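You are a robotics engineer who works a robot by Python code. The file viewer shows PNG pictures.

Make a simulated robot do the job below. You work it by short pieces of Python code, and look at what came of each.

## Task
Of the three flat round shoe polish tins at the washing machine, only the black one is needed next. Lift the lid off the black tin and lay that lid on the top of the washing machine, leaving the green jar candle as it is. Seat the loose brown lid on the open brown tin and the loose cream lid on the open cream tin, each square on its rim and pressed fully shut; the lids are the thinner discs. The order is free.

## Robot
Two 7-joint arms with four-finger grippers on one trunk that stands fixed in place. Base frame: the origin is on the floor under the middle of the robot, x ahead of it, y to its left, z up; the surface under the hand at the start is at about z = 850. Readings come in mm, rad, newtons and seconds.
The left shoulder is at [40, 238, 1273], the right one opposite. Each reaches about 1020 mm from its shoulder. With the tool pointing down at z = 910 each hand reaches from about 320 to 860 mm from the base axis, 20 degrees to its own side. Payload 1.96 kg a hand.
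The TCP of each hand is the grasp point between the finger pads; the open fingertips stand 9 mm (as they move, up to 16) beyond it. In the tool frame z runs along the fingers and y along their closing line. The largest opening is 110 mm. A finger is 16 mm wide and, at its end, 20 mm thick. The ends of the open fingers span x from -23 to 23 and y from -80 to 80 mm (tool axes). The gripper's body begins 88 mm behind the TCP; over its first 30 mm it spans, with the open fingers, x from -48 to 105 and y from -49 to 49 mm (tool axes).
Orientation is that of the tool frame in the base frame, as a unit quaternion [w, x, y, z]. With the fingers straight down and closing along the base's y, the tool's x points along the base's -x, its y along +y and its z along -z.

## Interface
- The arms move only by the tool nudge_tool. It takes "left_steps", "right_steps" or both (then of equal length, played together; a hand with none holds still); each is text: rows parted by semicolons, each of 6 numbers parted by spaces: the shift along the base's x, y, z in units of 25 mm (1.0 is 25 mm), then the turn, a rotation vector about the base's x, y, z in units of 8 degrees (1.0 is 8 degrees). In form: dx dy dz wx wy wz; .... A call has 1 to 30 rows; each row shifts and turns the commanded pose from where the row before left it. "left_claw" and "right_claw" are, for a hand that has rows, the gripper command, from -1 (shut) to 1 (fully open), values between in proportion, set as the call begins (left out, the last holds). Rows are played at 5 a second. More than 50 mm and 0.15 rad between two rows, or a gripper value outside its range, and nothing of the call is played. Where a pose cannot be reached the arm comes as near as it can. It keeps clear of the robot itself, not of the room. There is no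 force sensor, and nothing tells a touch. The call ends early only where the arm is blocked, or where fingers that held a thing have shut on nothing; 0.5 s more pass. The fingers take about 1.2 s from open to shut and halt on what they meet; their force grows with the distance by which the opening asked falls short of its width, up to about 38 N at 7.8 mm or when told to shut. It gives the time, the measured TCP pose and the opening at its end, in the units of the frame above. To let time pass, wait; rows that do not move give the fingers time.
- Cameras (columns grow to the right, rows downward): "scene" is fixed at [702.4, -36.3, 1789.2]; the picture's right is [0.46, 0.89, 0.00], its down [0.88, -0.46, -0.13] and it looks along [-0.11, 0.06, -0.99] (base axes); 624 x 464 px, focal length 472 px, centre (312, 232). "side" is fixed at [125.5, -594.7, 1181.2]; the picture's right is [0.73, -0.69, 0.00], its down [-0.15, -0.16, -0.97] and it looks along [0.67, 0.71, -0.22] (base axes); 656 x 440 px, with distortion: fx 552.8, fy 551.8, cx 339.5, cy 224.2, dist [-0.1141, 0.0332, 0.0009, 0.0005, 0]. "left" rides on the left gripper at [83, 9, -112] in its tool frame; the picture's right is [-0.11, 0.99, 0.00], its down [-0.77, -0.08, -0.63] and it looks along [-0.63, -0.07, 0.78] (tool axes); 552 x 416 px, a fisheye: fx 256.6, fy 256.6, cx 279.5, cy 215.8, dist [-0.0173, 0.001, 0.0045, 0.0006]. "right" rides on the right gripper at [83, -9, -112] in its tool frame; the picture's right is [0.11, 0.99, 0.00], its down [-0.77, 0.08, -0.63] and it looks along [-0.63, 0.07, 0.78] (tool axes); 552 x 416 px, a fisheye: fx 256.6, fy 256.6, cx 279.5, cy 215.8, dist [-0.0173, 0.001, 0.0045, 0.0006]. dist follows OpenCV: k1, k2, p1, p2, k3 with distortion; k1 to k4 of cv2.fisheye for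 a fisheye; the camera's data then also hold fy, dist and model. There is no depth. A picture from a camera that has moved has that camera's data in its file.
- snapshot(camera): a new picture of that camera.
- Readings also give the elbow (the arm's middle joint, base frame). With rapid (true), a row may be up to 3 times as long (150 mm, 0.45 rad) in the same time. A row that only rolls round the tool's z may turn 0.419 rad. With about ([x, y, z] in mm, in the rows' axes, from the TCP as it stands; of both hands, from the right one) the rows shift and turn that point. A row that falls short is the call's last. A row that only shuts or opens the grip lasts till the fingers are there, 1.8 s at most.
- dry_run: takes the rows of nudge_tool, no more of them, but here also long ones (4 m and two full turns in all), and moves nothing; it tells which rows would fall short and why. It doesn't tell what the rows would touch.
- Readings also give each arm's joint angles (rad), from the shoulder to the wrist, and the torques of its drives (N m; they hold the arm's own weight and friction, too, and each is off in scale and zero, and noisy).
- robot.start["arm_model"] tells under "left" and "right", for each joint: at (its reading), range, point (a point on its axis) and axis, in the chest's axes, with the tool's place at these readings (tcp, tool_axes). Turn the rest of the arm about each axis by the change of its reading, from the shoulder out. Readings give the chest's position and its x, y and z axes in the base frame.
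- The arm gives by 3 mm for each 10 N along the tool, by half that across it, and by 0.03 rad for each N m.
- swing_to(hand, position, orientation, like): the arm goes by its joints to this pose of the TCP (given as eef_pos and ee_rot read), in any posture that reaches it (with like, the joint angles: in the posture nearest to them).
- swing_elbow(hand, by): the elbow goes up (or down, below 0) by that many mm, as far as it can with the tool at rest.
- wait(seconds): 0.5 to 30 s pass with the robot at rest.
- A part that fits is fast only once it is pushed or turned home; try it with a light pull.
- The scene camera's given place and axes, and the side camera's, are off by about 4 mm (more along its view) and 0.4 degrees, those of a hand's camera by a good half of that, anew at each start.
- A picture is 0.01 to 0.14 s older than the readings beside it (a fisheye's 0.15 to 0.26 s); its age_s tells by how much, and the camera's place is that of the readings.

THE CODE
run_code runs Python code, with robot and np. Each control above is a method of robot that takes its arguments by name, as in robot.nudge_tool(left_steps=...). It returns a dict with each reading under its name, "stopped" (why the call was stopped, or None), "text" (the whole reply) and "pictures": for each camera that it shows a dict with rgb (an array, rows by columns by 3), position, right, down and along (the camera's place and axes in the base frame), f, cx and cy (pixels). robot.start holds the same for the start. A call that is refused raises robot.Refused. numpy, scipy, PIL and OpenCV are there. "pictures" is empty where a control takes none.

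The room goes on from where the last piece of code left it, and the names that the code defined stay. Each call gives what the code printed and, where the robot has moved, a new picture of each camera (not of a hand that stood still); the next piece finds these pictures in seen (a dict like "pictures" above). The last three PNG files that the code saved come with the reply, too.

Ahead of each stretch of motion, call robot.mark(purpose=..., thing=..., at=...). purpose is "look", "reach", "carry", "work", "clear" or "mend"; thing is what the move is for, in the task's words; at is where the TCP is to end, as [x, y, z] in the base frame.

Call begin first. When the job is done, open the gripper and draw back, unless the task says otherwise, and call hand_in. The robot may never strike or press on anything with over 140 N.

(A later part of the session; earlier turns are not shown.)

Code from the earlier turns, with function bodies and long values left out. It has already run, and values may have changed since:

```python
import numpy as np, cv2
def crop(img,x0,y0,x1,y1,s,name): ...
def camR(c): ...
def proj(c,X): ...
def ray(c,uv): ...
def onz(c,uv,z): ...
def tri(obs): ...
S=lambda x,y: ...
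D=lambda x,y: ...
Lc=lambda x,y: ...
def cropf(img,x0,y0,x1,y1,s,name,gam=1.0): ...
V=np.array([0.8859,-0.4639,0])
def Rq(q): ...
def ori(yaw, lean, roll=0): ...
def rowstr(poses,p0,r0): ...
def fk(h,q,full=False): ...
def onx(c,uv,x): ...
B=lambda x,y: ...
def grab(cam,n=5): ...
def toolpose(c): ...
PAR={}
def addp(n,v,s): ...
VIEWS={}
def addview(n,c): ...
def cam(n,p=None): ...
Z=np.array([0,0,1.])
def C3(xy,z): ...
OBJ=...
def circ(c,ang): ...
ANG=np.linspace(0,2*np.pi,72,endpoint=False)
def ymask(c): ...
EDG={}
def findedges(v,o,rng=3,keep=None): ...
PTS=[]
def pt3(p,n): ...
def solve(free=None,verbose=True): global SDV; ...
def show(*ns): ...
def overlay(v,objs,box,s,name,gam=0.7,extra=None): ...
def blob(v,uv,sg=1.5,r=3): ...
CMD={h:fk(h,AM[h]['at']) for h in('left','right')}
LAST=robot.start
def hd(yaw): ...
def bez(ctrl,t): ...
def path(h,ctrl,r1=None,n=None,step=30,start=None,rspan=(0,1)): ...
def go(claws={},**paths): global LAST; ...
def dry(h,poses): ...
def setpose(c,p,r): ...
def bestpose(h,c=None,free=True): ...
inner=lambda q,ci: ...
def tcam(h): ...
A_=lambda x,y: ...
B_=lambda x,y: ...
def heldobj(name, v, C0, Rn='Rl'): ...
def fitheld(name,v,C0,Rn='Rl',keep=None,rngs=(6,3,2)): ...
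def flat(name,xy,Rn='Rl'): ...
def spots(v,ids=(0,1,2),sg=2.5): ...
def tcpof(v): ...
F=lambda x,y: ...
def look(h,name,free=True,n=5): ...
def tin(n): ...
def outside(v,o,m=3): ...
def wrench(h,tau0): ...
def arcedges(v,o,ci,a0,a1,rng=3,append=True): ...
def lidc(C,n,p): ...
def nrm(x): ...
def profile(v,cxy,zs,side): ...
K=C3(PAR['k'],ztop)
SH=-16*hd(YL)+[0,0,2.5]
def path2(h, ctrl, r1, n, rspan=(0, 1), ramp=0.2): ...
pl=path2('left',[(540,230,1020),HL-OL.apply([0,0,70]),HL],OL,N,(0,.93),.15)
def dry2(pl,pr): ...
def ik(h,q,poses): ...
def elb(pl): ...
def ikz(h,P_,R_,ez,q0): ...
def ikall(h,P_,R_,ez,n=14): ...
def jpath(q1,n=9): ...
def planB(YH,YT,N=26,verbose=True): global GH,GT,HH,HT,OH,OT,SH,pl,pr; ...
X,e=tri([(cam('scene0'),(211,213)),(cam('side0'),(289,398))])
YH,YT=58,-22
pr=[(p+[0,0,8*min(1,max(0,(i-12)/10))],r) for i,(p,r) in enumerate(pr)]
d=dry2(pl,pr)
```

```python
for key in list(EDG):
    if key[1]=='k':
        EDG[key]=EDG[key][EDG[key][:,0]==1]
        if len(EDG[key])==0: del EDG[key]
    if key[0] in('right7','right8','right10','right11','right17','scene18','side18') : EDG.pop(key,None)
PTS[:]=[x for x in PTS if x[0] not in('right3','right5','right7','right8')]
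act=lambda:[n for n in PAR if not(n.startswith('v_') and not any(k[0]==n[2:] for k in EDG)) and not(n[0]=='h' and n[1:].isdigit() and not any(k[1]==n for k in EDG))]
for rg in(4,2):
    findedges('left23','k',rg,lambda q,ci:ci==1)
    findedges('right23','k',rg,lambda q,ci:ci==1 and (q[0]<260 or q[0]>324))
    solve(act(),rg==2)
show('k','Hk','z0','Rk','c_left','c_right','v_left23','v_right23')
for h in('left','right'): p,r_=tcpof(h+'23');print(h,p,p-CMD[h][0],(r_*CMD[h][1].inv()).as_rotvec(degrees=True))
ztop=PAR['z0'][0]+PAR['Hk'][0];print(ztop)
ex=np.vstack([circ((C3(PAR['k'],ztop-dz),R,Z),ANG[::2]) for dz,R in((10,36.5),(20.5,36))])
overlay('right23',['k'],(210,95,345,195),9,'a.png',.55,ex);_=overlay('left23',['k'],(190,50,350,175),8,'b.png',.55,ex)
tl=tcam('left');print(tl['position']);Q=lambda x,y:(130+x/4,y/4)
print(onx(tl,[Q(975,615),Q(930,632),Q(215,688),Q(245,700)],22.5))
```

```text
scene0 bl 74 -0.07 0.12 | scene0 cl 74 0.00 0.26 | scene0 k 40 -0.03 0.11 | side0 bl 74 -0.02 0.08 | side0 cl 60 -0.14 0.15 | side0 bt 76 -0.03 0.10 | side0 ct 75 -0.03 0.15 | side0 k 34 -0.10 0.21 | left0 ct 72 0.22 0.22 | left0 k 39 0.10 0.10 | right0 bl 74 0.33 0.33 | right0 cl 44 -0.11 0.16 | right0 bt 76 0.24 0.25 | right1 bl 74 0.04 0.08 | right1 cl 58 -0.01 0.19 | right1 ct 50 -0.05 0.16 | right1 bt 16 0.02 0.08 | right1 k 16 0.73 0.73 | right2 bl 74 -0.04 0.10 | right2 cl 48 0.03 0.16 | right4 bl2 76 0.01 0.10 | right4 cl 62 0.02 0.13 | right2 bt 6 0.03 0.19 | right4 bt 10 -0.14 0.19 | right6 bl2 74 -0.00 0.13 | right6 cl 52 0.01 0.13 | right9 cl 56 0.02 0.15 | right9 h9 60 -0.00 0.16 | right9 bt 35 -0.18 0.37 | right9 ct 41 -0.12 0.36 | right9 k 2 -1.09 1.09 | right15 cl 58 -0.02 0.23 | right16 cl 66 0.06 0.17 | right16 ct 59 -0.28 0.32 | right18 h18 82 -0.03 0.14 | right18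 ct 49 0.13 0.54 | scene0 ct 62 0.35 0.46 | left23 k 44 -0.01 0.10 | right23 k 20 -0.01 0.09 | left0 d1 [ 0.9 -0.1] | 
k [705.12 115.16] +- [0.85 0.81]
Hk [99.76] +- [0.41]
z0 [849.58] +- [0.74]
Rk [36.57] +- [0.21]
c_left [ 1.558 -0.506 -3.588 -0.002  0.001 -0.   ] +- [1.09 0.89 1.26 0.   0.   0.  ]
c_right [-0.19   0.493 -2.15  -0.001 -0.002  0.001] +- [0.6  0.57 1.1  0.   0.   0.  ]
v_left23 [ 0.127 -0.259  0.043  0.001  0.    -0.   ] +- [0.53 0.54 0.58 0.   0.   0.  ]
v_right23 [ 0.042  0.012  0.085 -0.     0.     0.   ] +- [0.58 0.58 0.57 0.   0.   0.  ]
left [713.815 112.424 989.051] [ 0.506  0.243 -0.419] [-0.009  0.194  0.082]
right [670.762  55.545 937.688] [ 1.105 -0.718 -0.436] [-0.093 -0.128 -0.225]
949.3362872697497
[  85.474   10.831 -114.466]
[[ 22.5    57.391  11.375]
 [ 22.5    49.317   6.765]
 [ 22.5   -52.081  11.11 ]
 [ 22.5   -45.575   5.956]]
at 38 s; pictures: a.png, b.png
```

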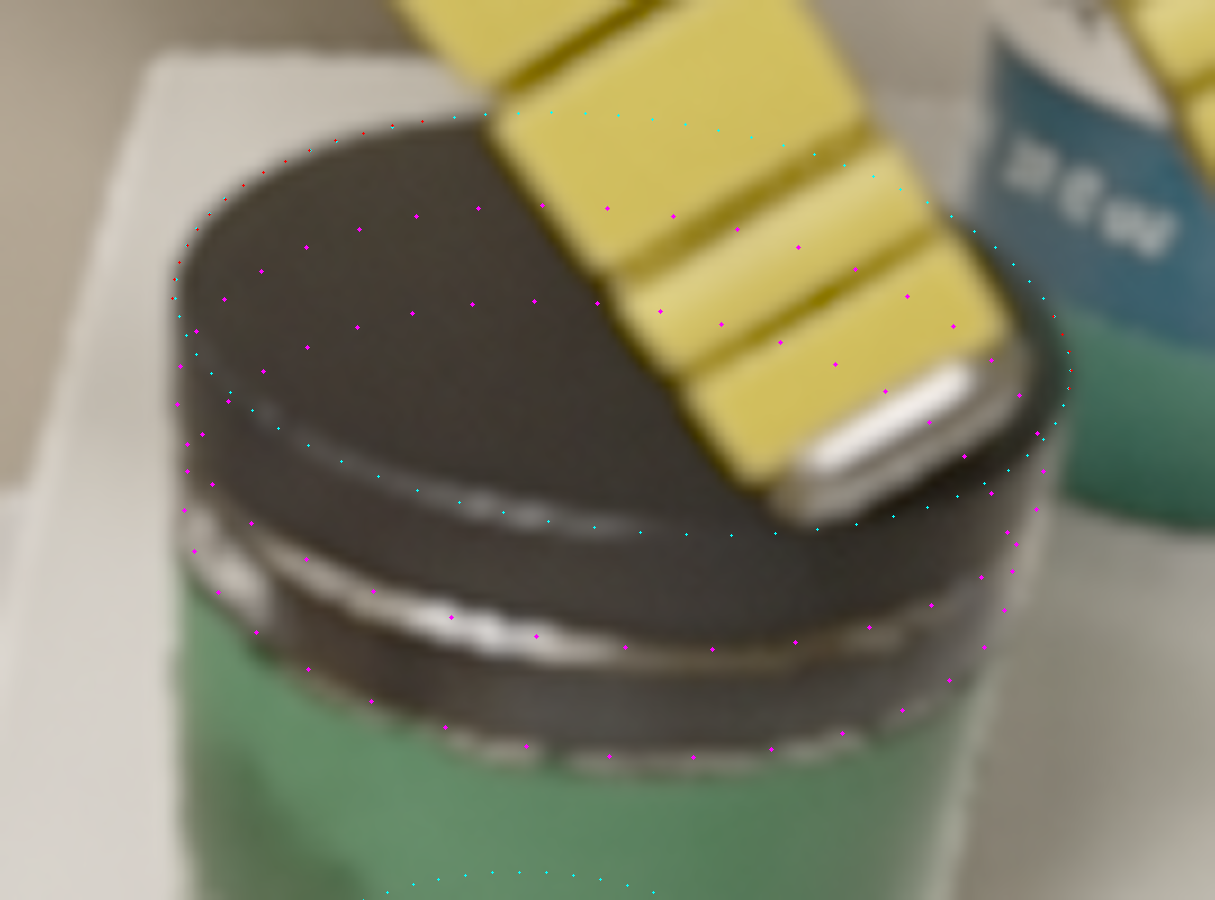

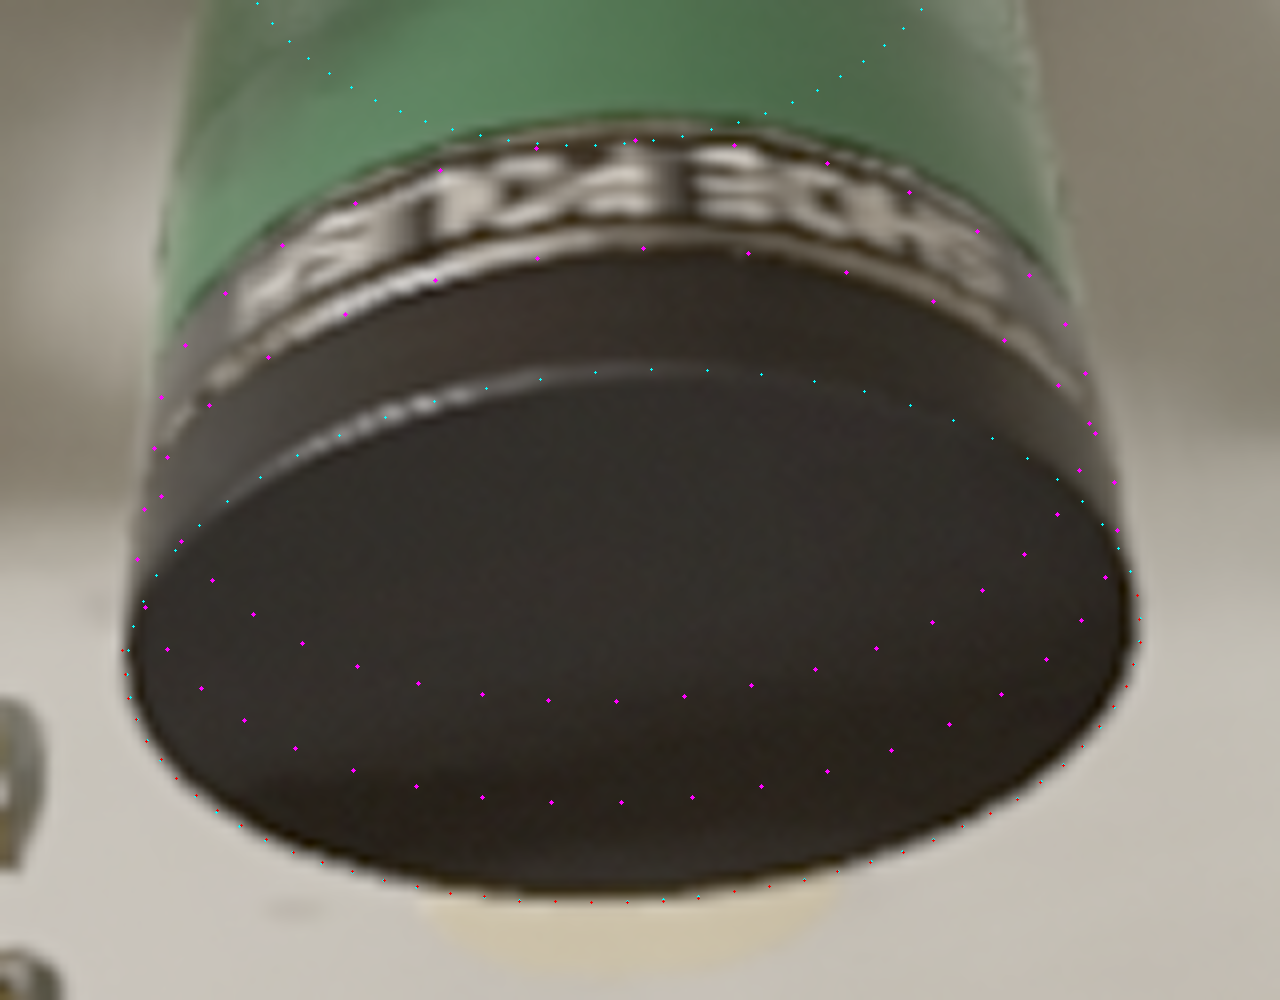

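```python
K=C3(PAR['k'],ztop);YT=-32;OT=ori(YT,38)
K=K-0.8*hd(YT+90)
GT=K+12.5*hd(YT)+[0,0,10.6]-[.4,.2,0]
SH=-17*hd(YH)+[0,0,2.5]
GH=K+SH-[0,0,10]-OH.apply([23.3,0,0.5])-[.7,-.5,0]
pl=path('left',[GT+[0,0,14],GT],OT,n=6);pr=path('right',[GH-OH.apply([0,0,35]),GH],OH,n=6)
d=dry2(pl+[(GT+SH,OT),(GT+SH+[0,0,20],OT)],pr+[(GH,OH)]*2);print(d,GT,GH)
if d.startswith('every'):
    robot.mark(purpose='reach',thing='lid of the black tin',at=GT.round(1).tolist())
    r=go(left=pl,right=pr)
    look('right','right24');look('left','left24')
    for rg in(4,2):
        findedges('left24','k',rg,lambda q,ci:ci==1);findedges('right24','k',rg,lambda q,ci:ci==1);solve(['v_left24','v_right24'],False)
    for h in('left','right'): p,r_=tcpof(h+'24');print(h,p,p-CMD[h][0],r_.inv().apply(C3(PAR['k'],ztop)-p))
    overlay('right24',['k'],(130,50,430,290),4,'a.png',.55);_=overlay('left24',['k'],(100,20,430,260),4,'b.png',.55)
```

```text
every row is in reach [714.892 107.66  959.936] [693.002  97.397 918.833]
left cmd [714.9 107.7 959.9] is [716.4, 107.0, 958.7] fk [715.4 108.1 959.7] rot err [-0.12  0.03 -0.08] gap 88.6
  q [1.391, 0.618, -1.656, 1.693, -2.438, 1.002, -2.677] tau [31.37, 2.57, 14.05, 2.4, -0.46, -0.65, 0.04] elbow [410.0, 468.9, 1200.8]
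right cmd [693.   97.4 918.8] is [694.5, 97.5, 918.4] fk [694.   97.7 919. ] rot err [-0.28 -0.17  0.24] gap 90.3
  q [0.761, 0.325, -1.105, 1.428, -1.798, 0.204, -0.653] tau [27.08, -1.86, 9.28, 7.96, 0.3, -1.0, -0.03] elbow [348.9, -354.4, 974.5]
t 40.1 stopped None
left [715.431 107.541 959.168] [ 0.538 -0.119 -0.768] [16.128  1.013 -0.11 ]
right [694.11   98.206 919.571] [1.108 0.809 0.739] [32.289  0.467 15.869]
at 40 s; pictures: scene, right, left, side, a.png, b.png
```

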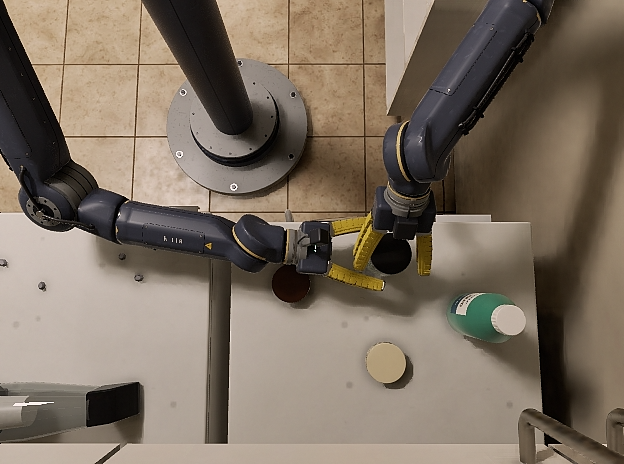

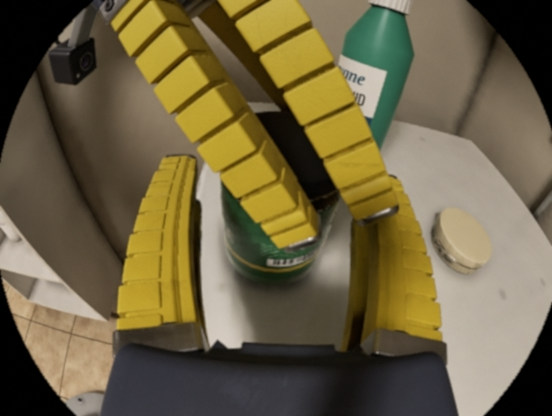

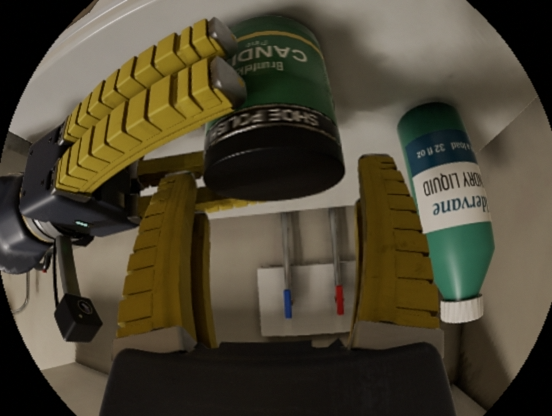

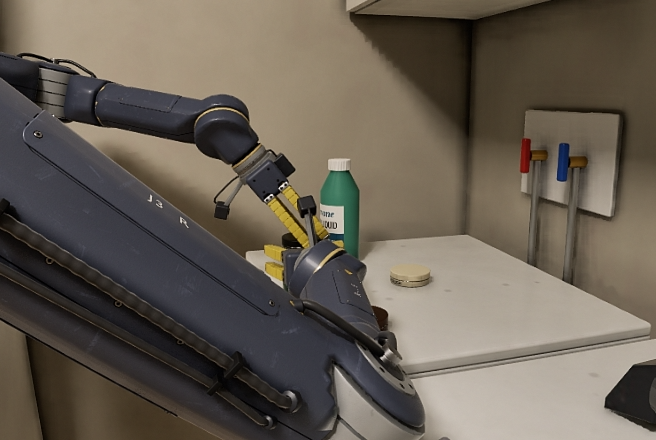

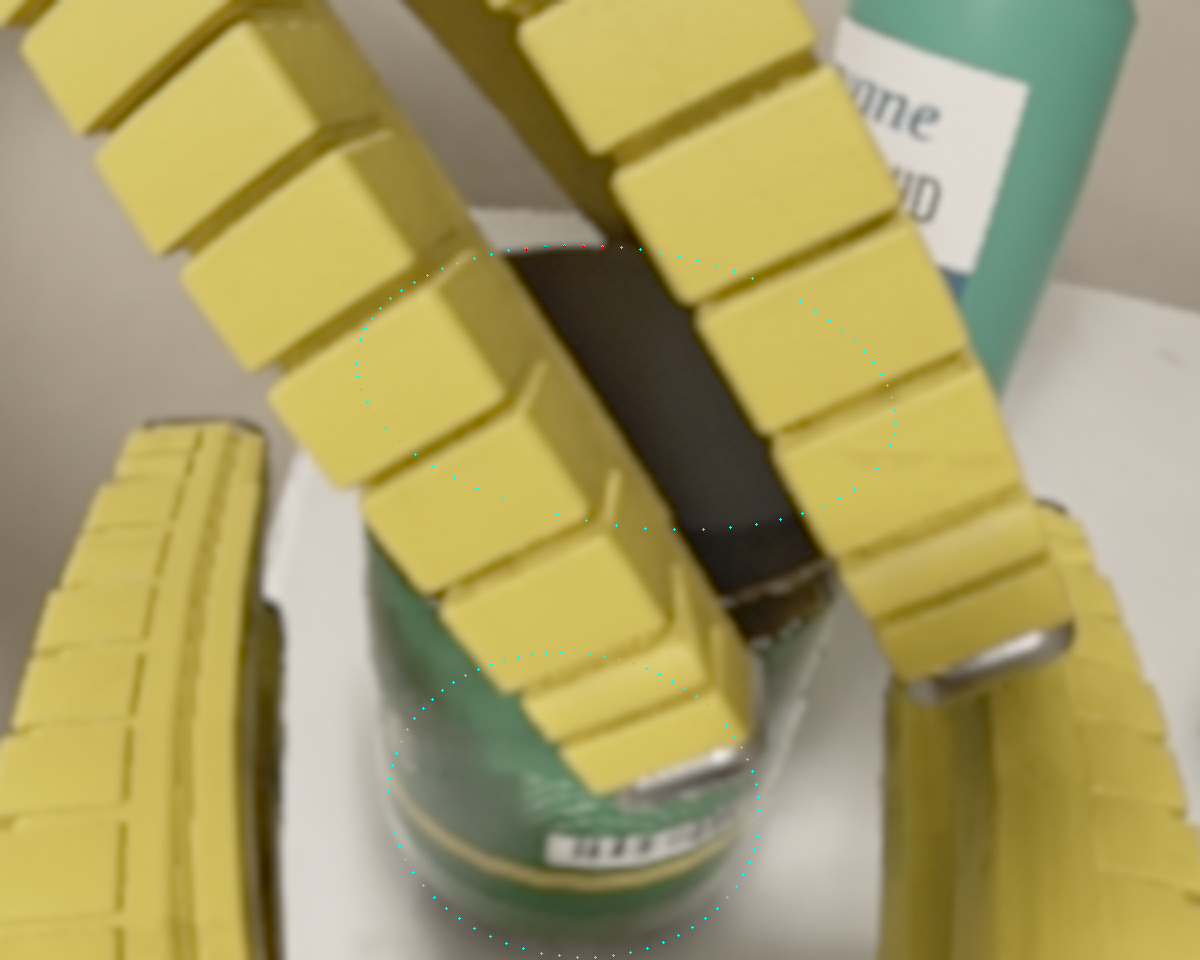

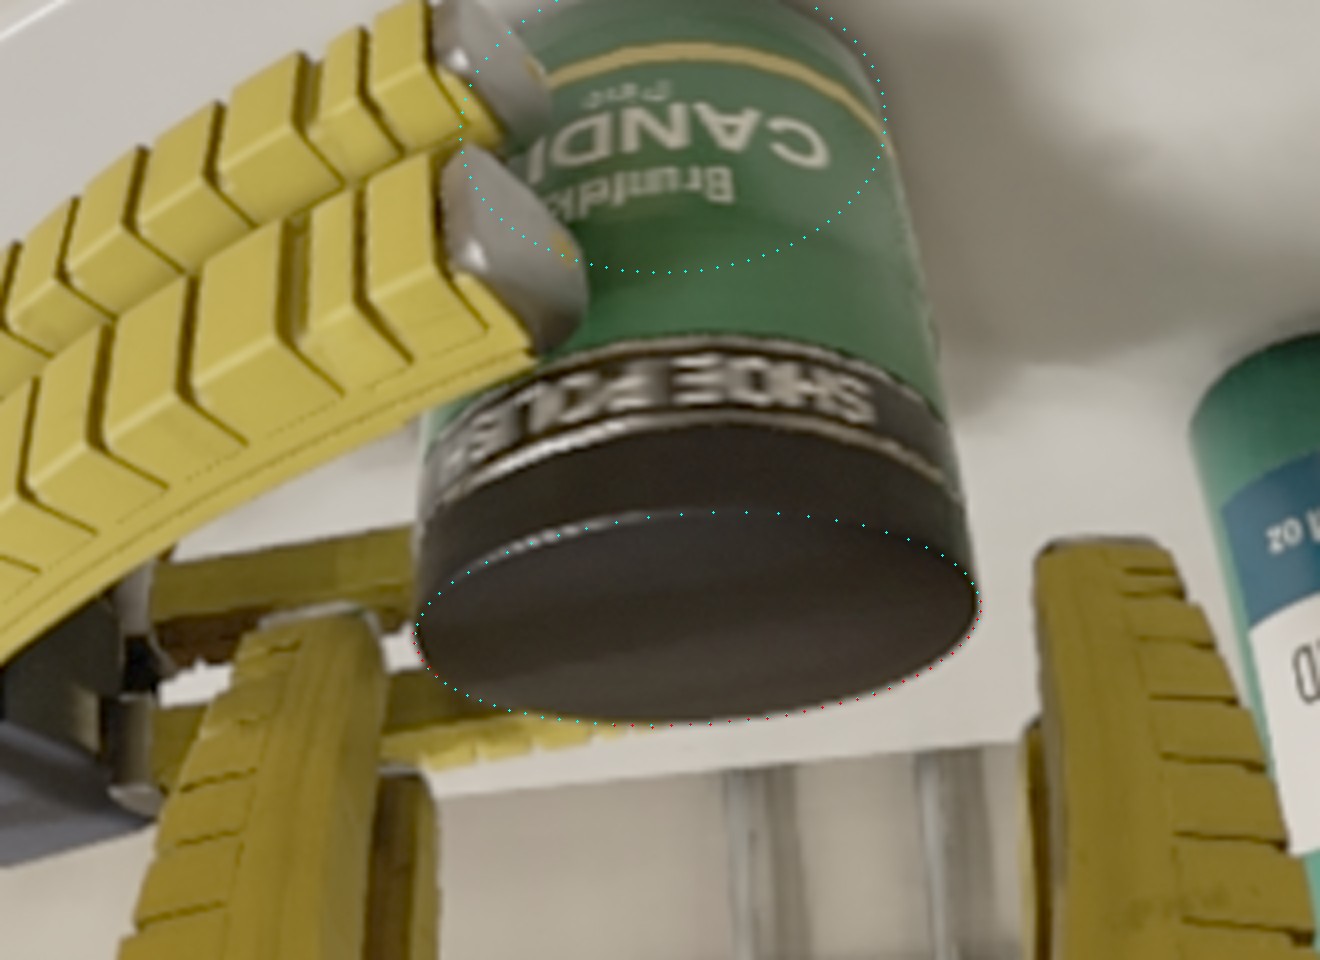

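```python
tauL=LAST['left_joint torques'];tauR=LAST['right_joint torques']
r=go({'left':0},left=[(GT,OT)]*2);print(wrench('left',tauL))
if 69<r['left_finger_gap']<75:
    G2=GT+SH+[0,0,1.0]+0.8*hd(YH)
    robot.mark(purpose='carry',thing='black tin, by its lid',at=G2.round(1).tolist())
    r=go(left=[(GT+[0,0,2.5],OT)]+path('left',[GT+[0,0,4.5],G2+[0,0,1],G2],n=3,start=(GT+[0,0,2.5],OT)))
    print(wrench('left',tauL),wrench('right',tauR))
look('right','right25');look('left','left25')
cropf(VIEWS['right25']['rgb'],130,50,430,290,4,'a.png',.55);_=cropf(VIEWS['left25']['rgb'],100,20,430,260,4,'b.png',.55)
```

```text
left cmd [714.9 107.7 959.9] is [716.4, 107.0, 958.4] fk [715.  107.8 958.5] rot err [-0.02  0.12  0.05] gap 75.7
  q [1.389, 0.618, -1.656, 1.693, -2.438, 1.0, -2.677] tau [31.66, 1.9, 14.08, 2.0, -0.29, -0.78, -0.04] elbow [410.0, 468.9, 1200.8]
t 41.2 stopped None
[-1.8  1.2  0.7]
at 41 s; pictures: scene, left, side, a.png, b.png
```

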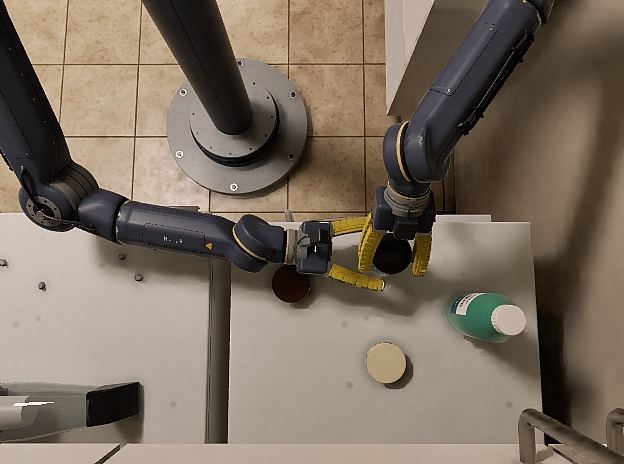

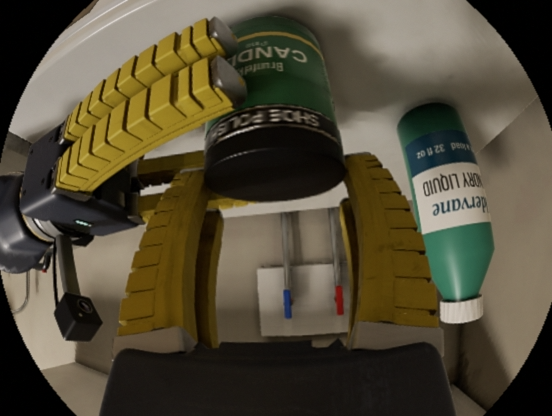

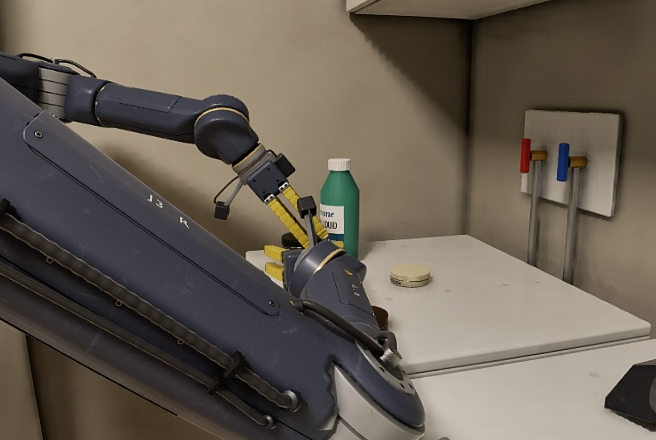

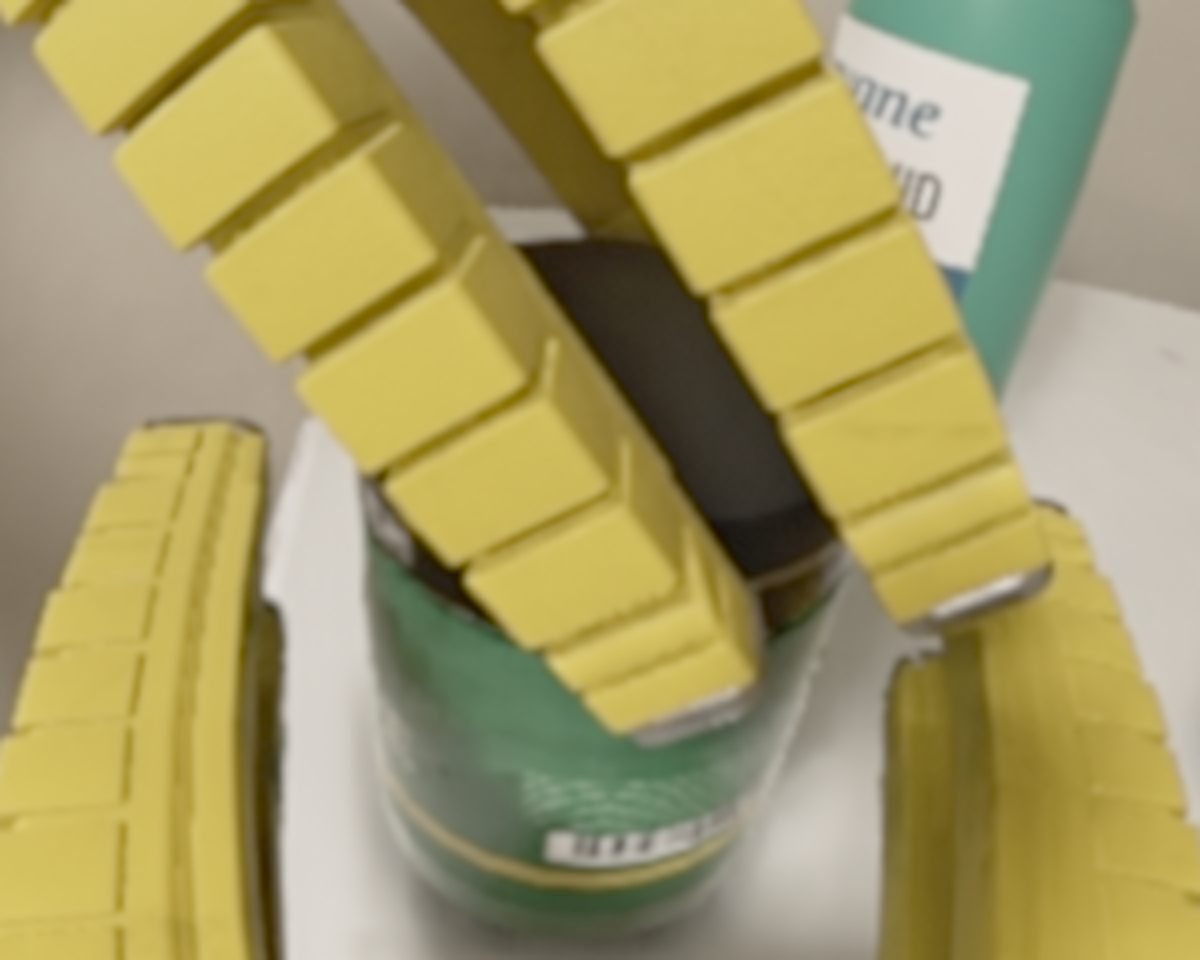

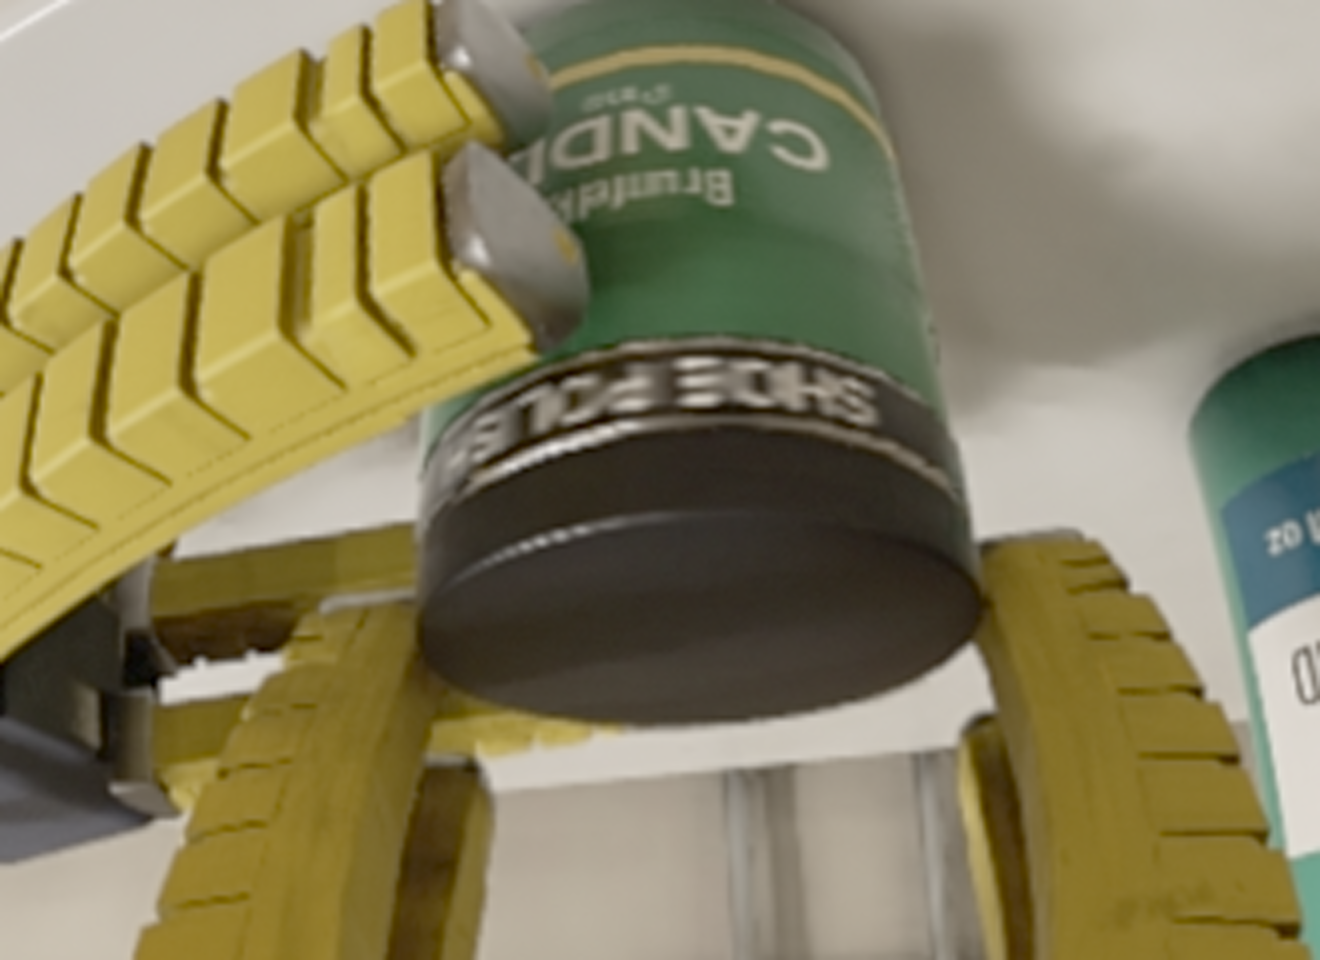

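```python
G2=GT-16.5*hd(YH)+[0,0,4.0]
robot.mark(purpose='carry',thing='black tin, by its lid',at=G2.round(1).tolist())
r=go(left=[(GT+[0,0,2.5],OT)]+path('left',[GT+[0,0,5],G2+[0,0,1],G2],n=3,start=(GT+[0,0,2.5],OT)))
print(wrench('left',tauL),wrench('right',tauR))
look('right','right26');look('left','left26')
def stack(name,C0):
    addp(name,np.r_[C0,0,0],[20,20,20,.1,.1])
    OBJ[name]=lambda p:[(p[name][:3]-nrm(p[name])*20.3,35.9,nrm(p[name])),(p[name][:3],p['Rk'][0],nrm(p[name])),(p[name][:3]-nrm(p[name])*10,36.5,nrm(p[name]))]
setpose(VIEWS['right26'],*VIEWS['right24']['tp']);PAR['v_right26']=PAR['v_right24'].copy()
stack('h26',C3(PAR['k'],ztop)-16*hd(YH)+[0,0,3.5])
for rg in(5,2):
    findedges('left26','h26',rg,lambda q,ci:ci==1 or q[0]>265);findedges('right26','h26',rg,lambda q,ci:ci==1);solve(['h26'],False)
show('h26');print(np.degrees(PAR['h26'][3:]))
for h in('left','right'): p,r_=tcpof(h+'26');print(h,p,p-CMD[h][0],r_.inv().apply(PAR['h26'][:3]-p))
overlay('right26',['h26'],(130,70,430,310),4,'a.png',.55);_=overlay('left26',['h26'],(100,10,430,250),4,'b.png',.55)
```

```text
left cmd [706.1  93.7 963.9] is [706.1, 93.9, 962.7] fk [705.7  94.3 962.9] rot err [-0.08 -0.09  0.07] gap 75.2
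  q [1.396, 0.604, -1.66, 1.726, -2.477, 1.033, -2.635] tau [31.83, 1.99, 14.44, 2.44, -0.5, -0.83, 0.03] elbow [415.5, 463.7, 1206.1]
t 42.4 stopped None
[-0.7  0.9 -0.3] [1.5 1.  0.1]
h26 [693.   102.34 955.56   0.02  -0.02] +- [0.73 0.3  0.37 0.01 0.01]
[ 0.981 -1.267]
left [705.896  93.495 963.115] [-0.252 -0.172 -0.822] [16.963  0.674 -3.672]
right [694.11   98.206 919.571] [1.108 0.809 0.739] [36.05  -3.033 -2.122]
at 42 s; pictures: scene, left, side, a.png, b.png
```

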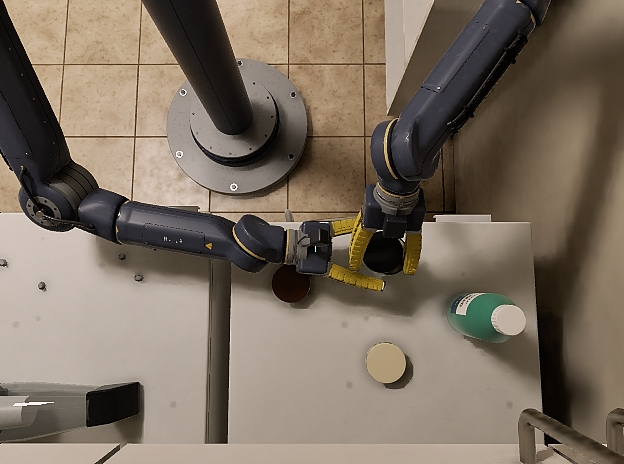

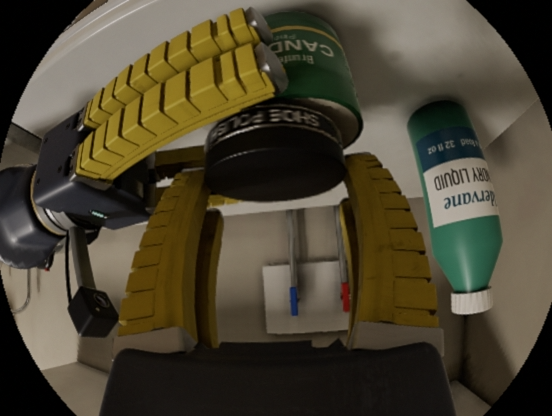

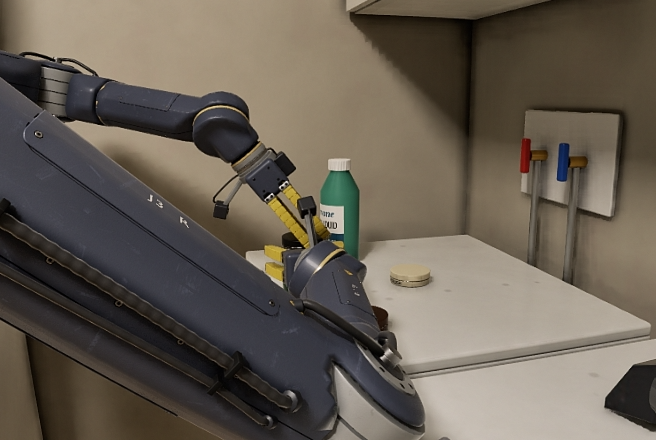

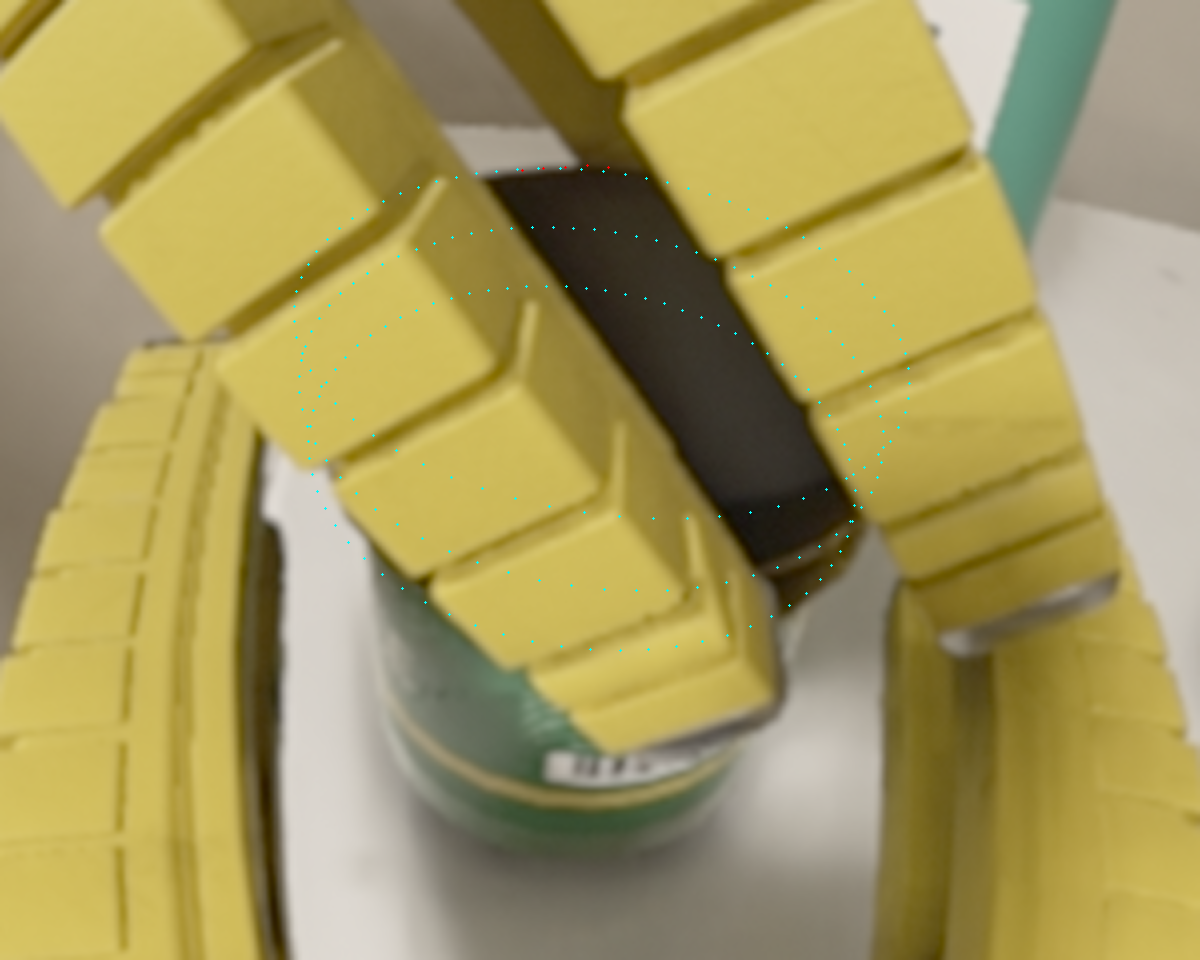

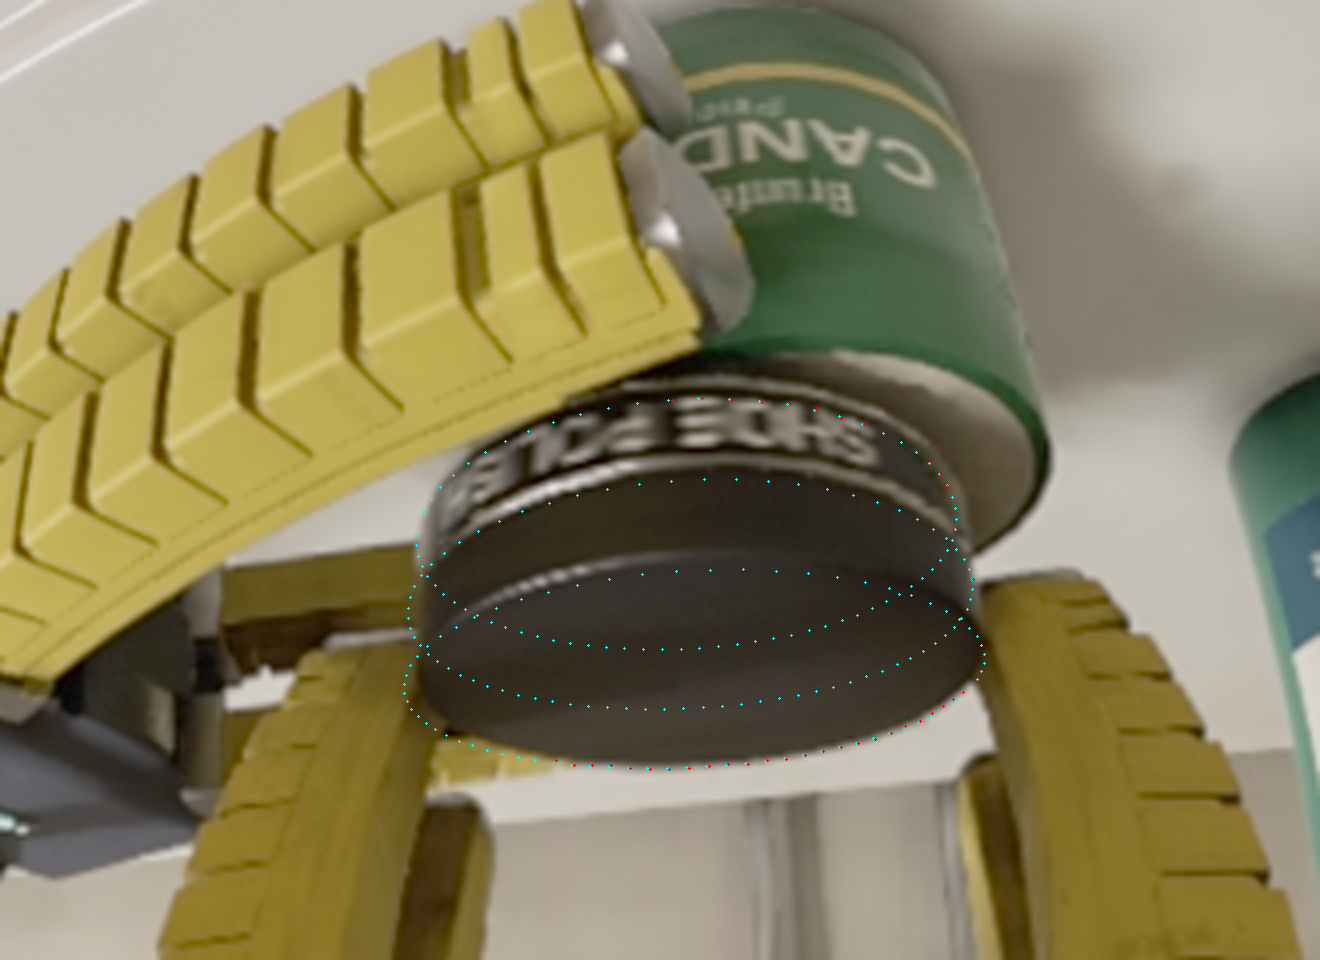

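```python
pL,rL=tcpof('left26');PAR['h26']=np.r_[pL+rL.apply([16.1,1.5,-.1]),0,0]
for rg in(2,1.5):
    findedges('left26','h26',rg,lambda q,ci:ci==1);arcedges('left26','h26',2,110,170,rg);findedges('right26','h26',3,lambda q,ci:ci==1);solve(['h26'],False)
show('h26');pR,rR=tcpof('right26');e=rR.inv().apply(PAR['h26'][:3]-[0,0,10]-pR);print('seam in right tool',e)
e2=rR.inv().apply(pL+rL.apply([16.1,1.5,-.1])-[0,0,10]-pR);print('by kinematics',e2)
if 22<e2[0]<25.5 and 21.5<e[0]<26 and abs(e2[1])<2:
    robot.mark(purpose='reach',thing='black tin',at=GH.round(1).tolist())
    r=go({'right':0},right=[(GH,OH)]*2);print(wrench('left',tauL),wrench('right',tauR),r['left_finger_gap'])
    look('right','right27');look('left','left27')
    cropf(VIEWS['right27']['rgb'],130,70,430,310,4,'a.png',.55);_=cropf(VIEWS['left27']['rgb'],160,10,390,210,6,'b.png',.55)
else: _=overlay('left26',['h26'],(100,10,430,250),4,'b.png',.55)
```

```text
h26 [695.45 101.87 953.66  -0.01   0.  ] +- [0.69 0.51 0.36 0.01 0.01]
seam in right tool [24.386 -0.729  0.427]
by kinematics [23.994 -0.184  0.403]
right cmd [693.   97.4 918.8] is [692.7, 97.7, 917.9] fk [692.5  98.3 917.5] rot err [-0.19  0.15  0.11] gap 62.2
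  q [0.761, 0.326, -1.11, 1.429, -1.796, 0.201, -0.646] tau [31.09, -2.13, 11.86, 9.28, 0.28, -2.04, -0.03] elbow [347.0, -352.3, 973.8]
t 44.5 stopped None
[ 2.7 -0.   6.8] [-1.5  0.7 -5. ] 75.2
at 44 s; pictures: scene, right, left, side, a.png, b.png
```

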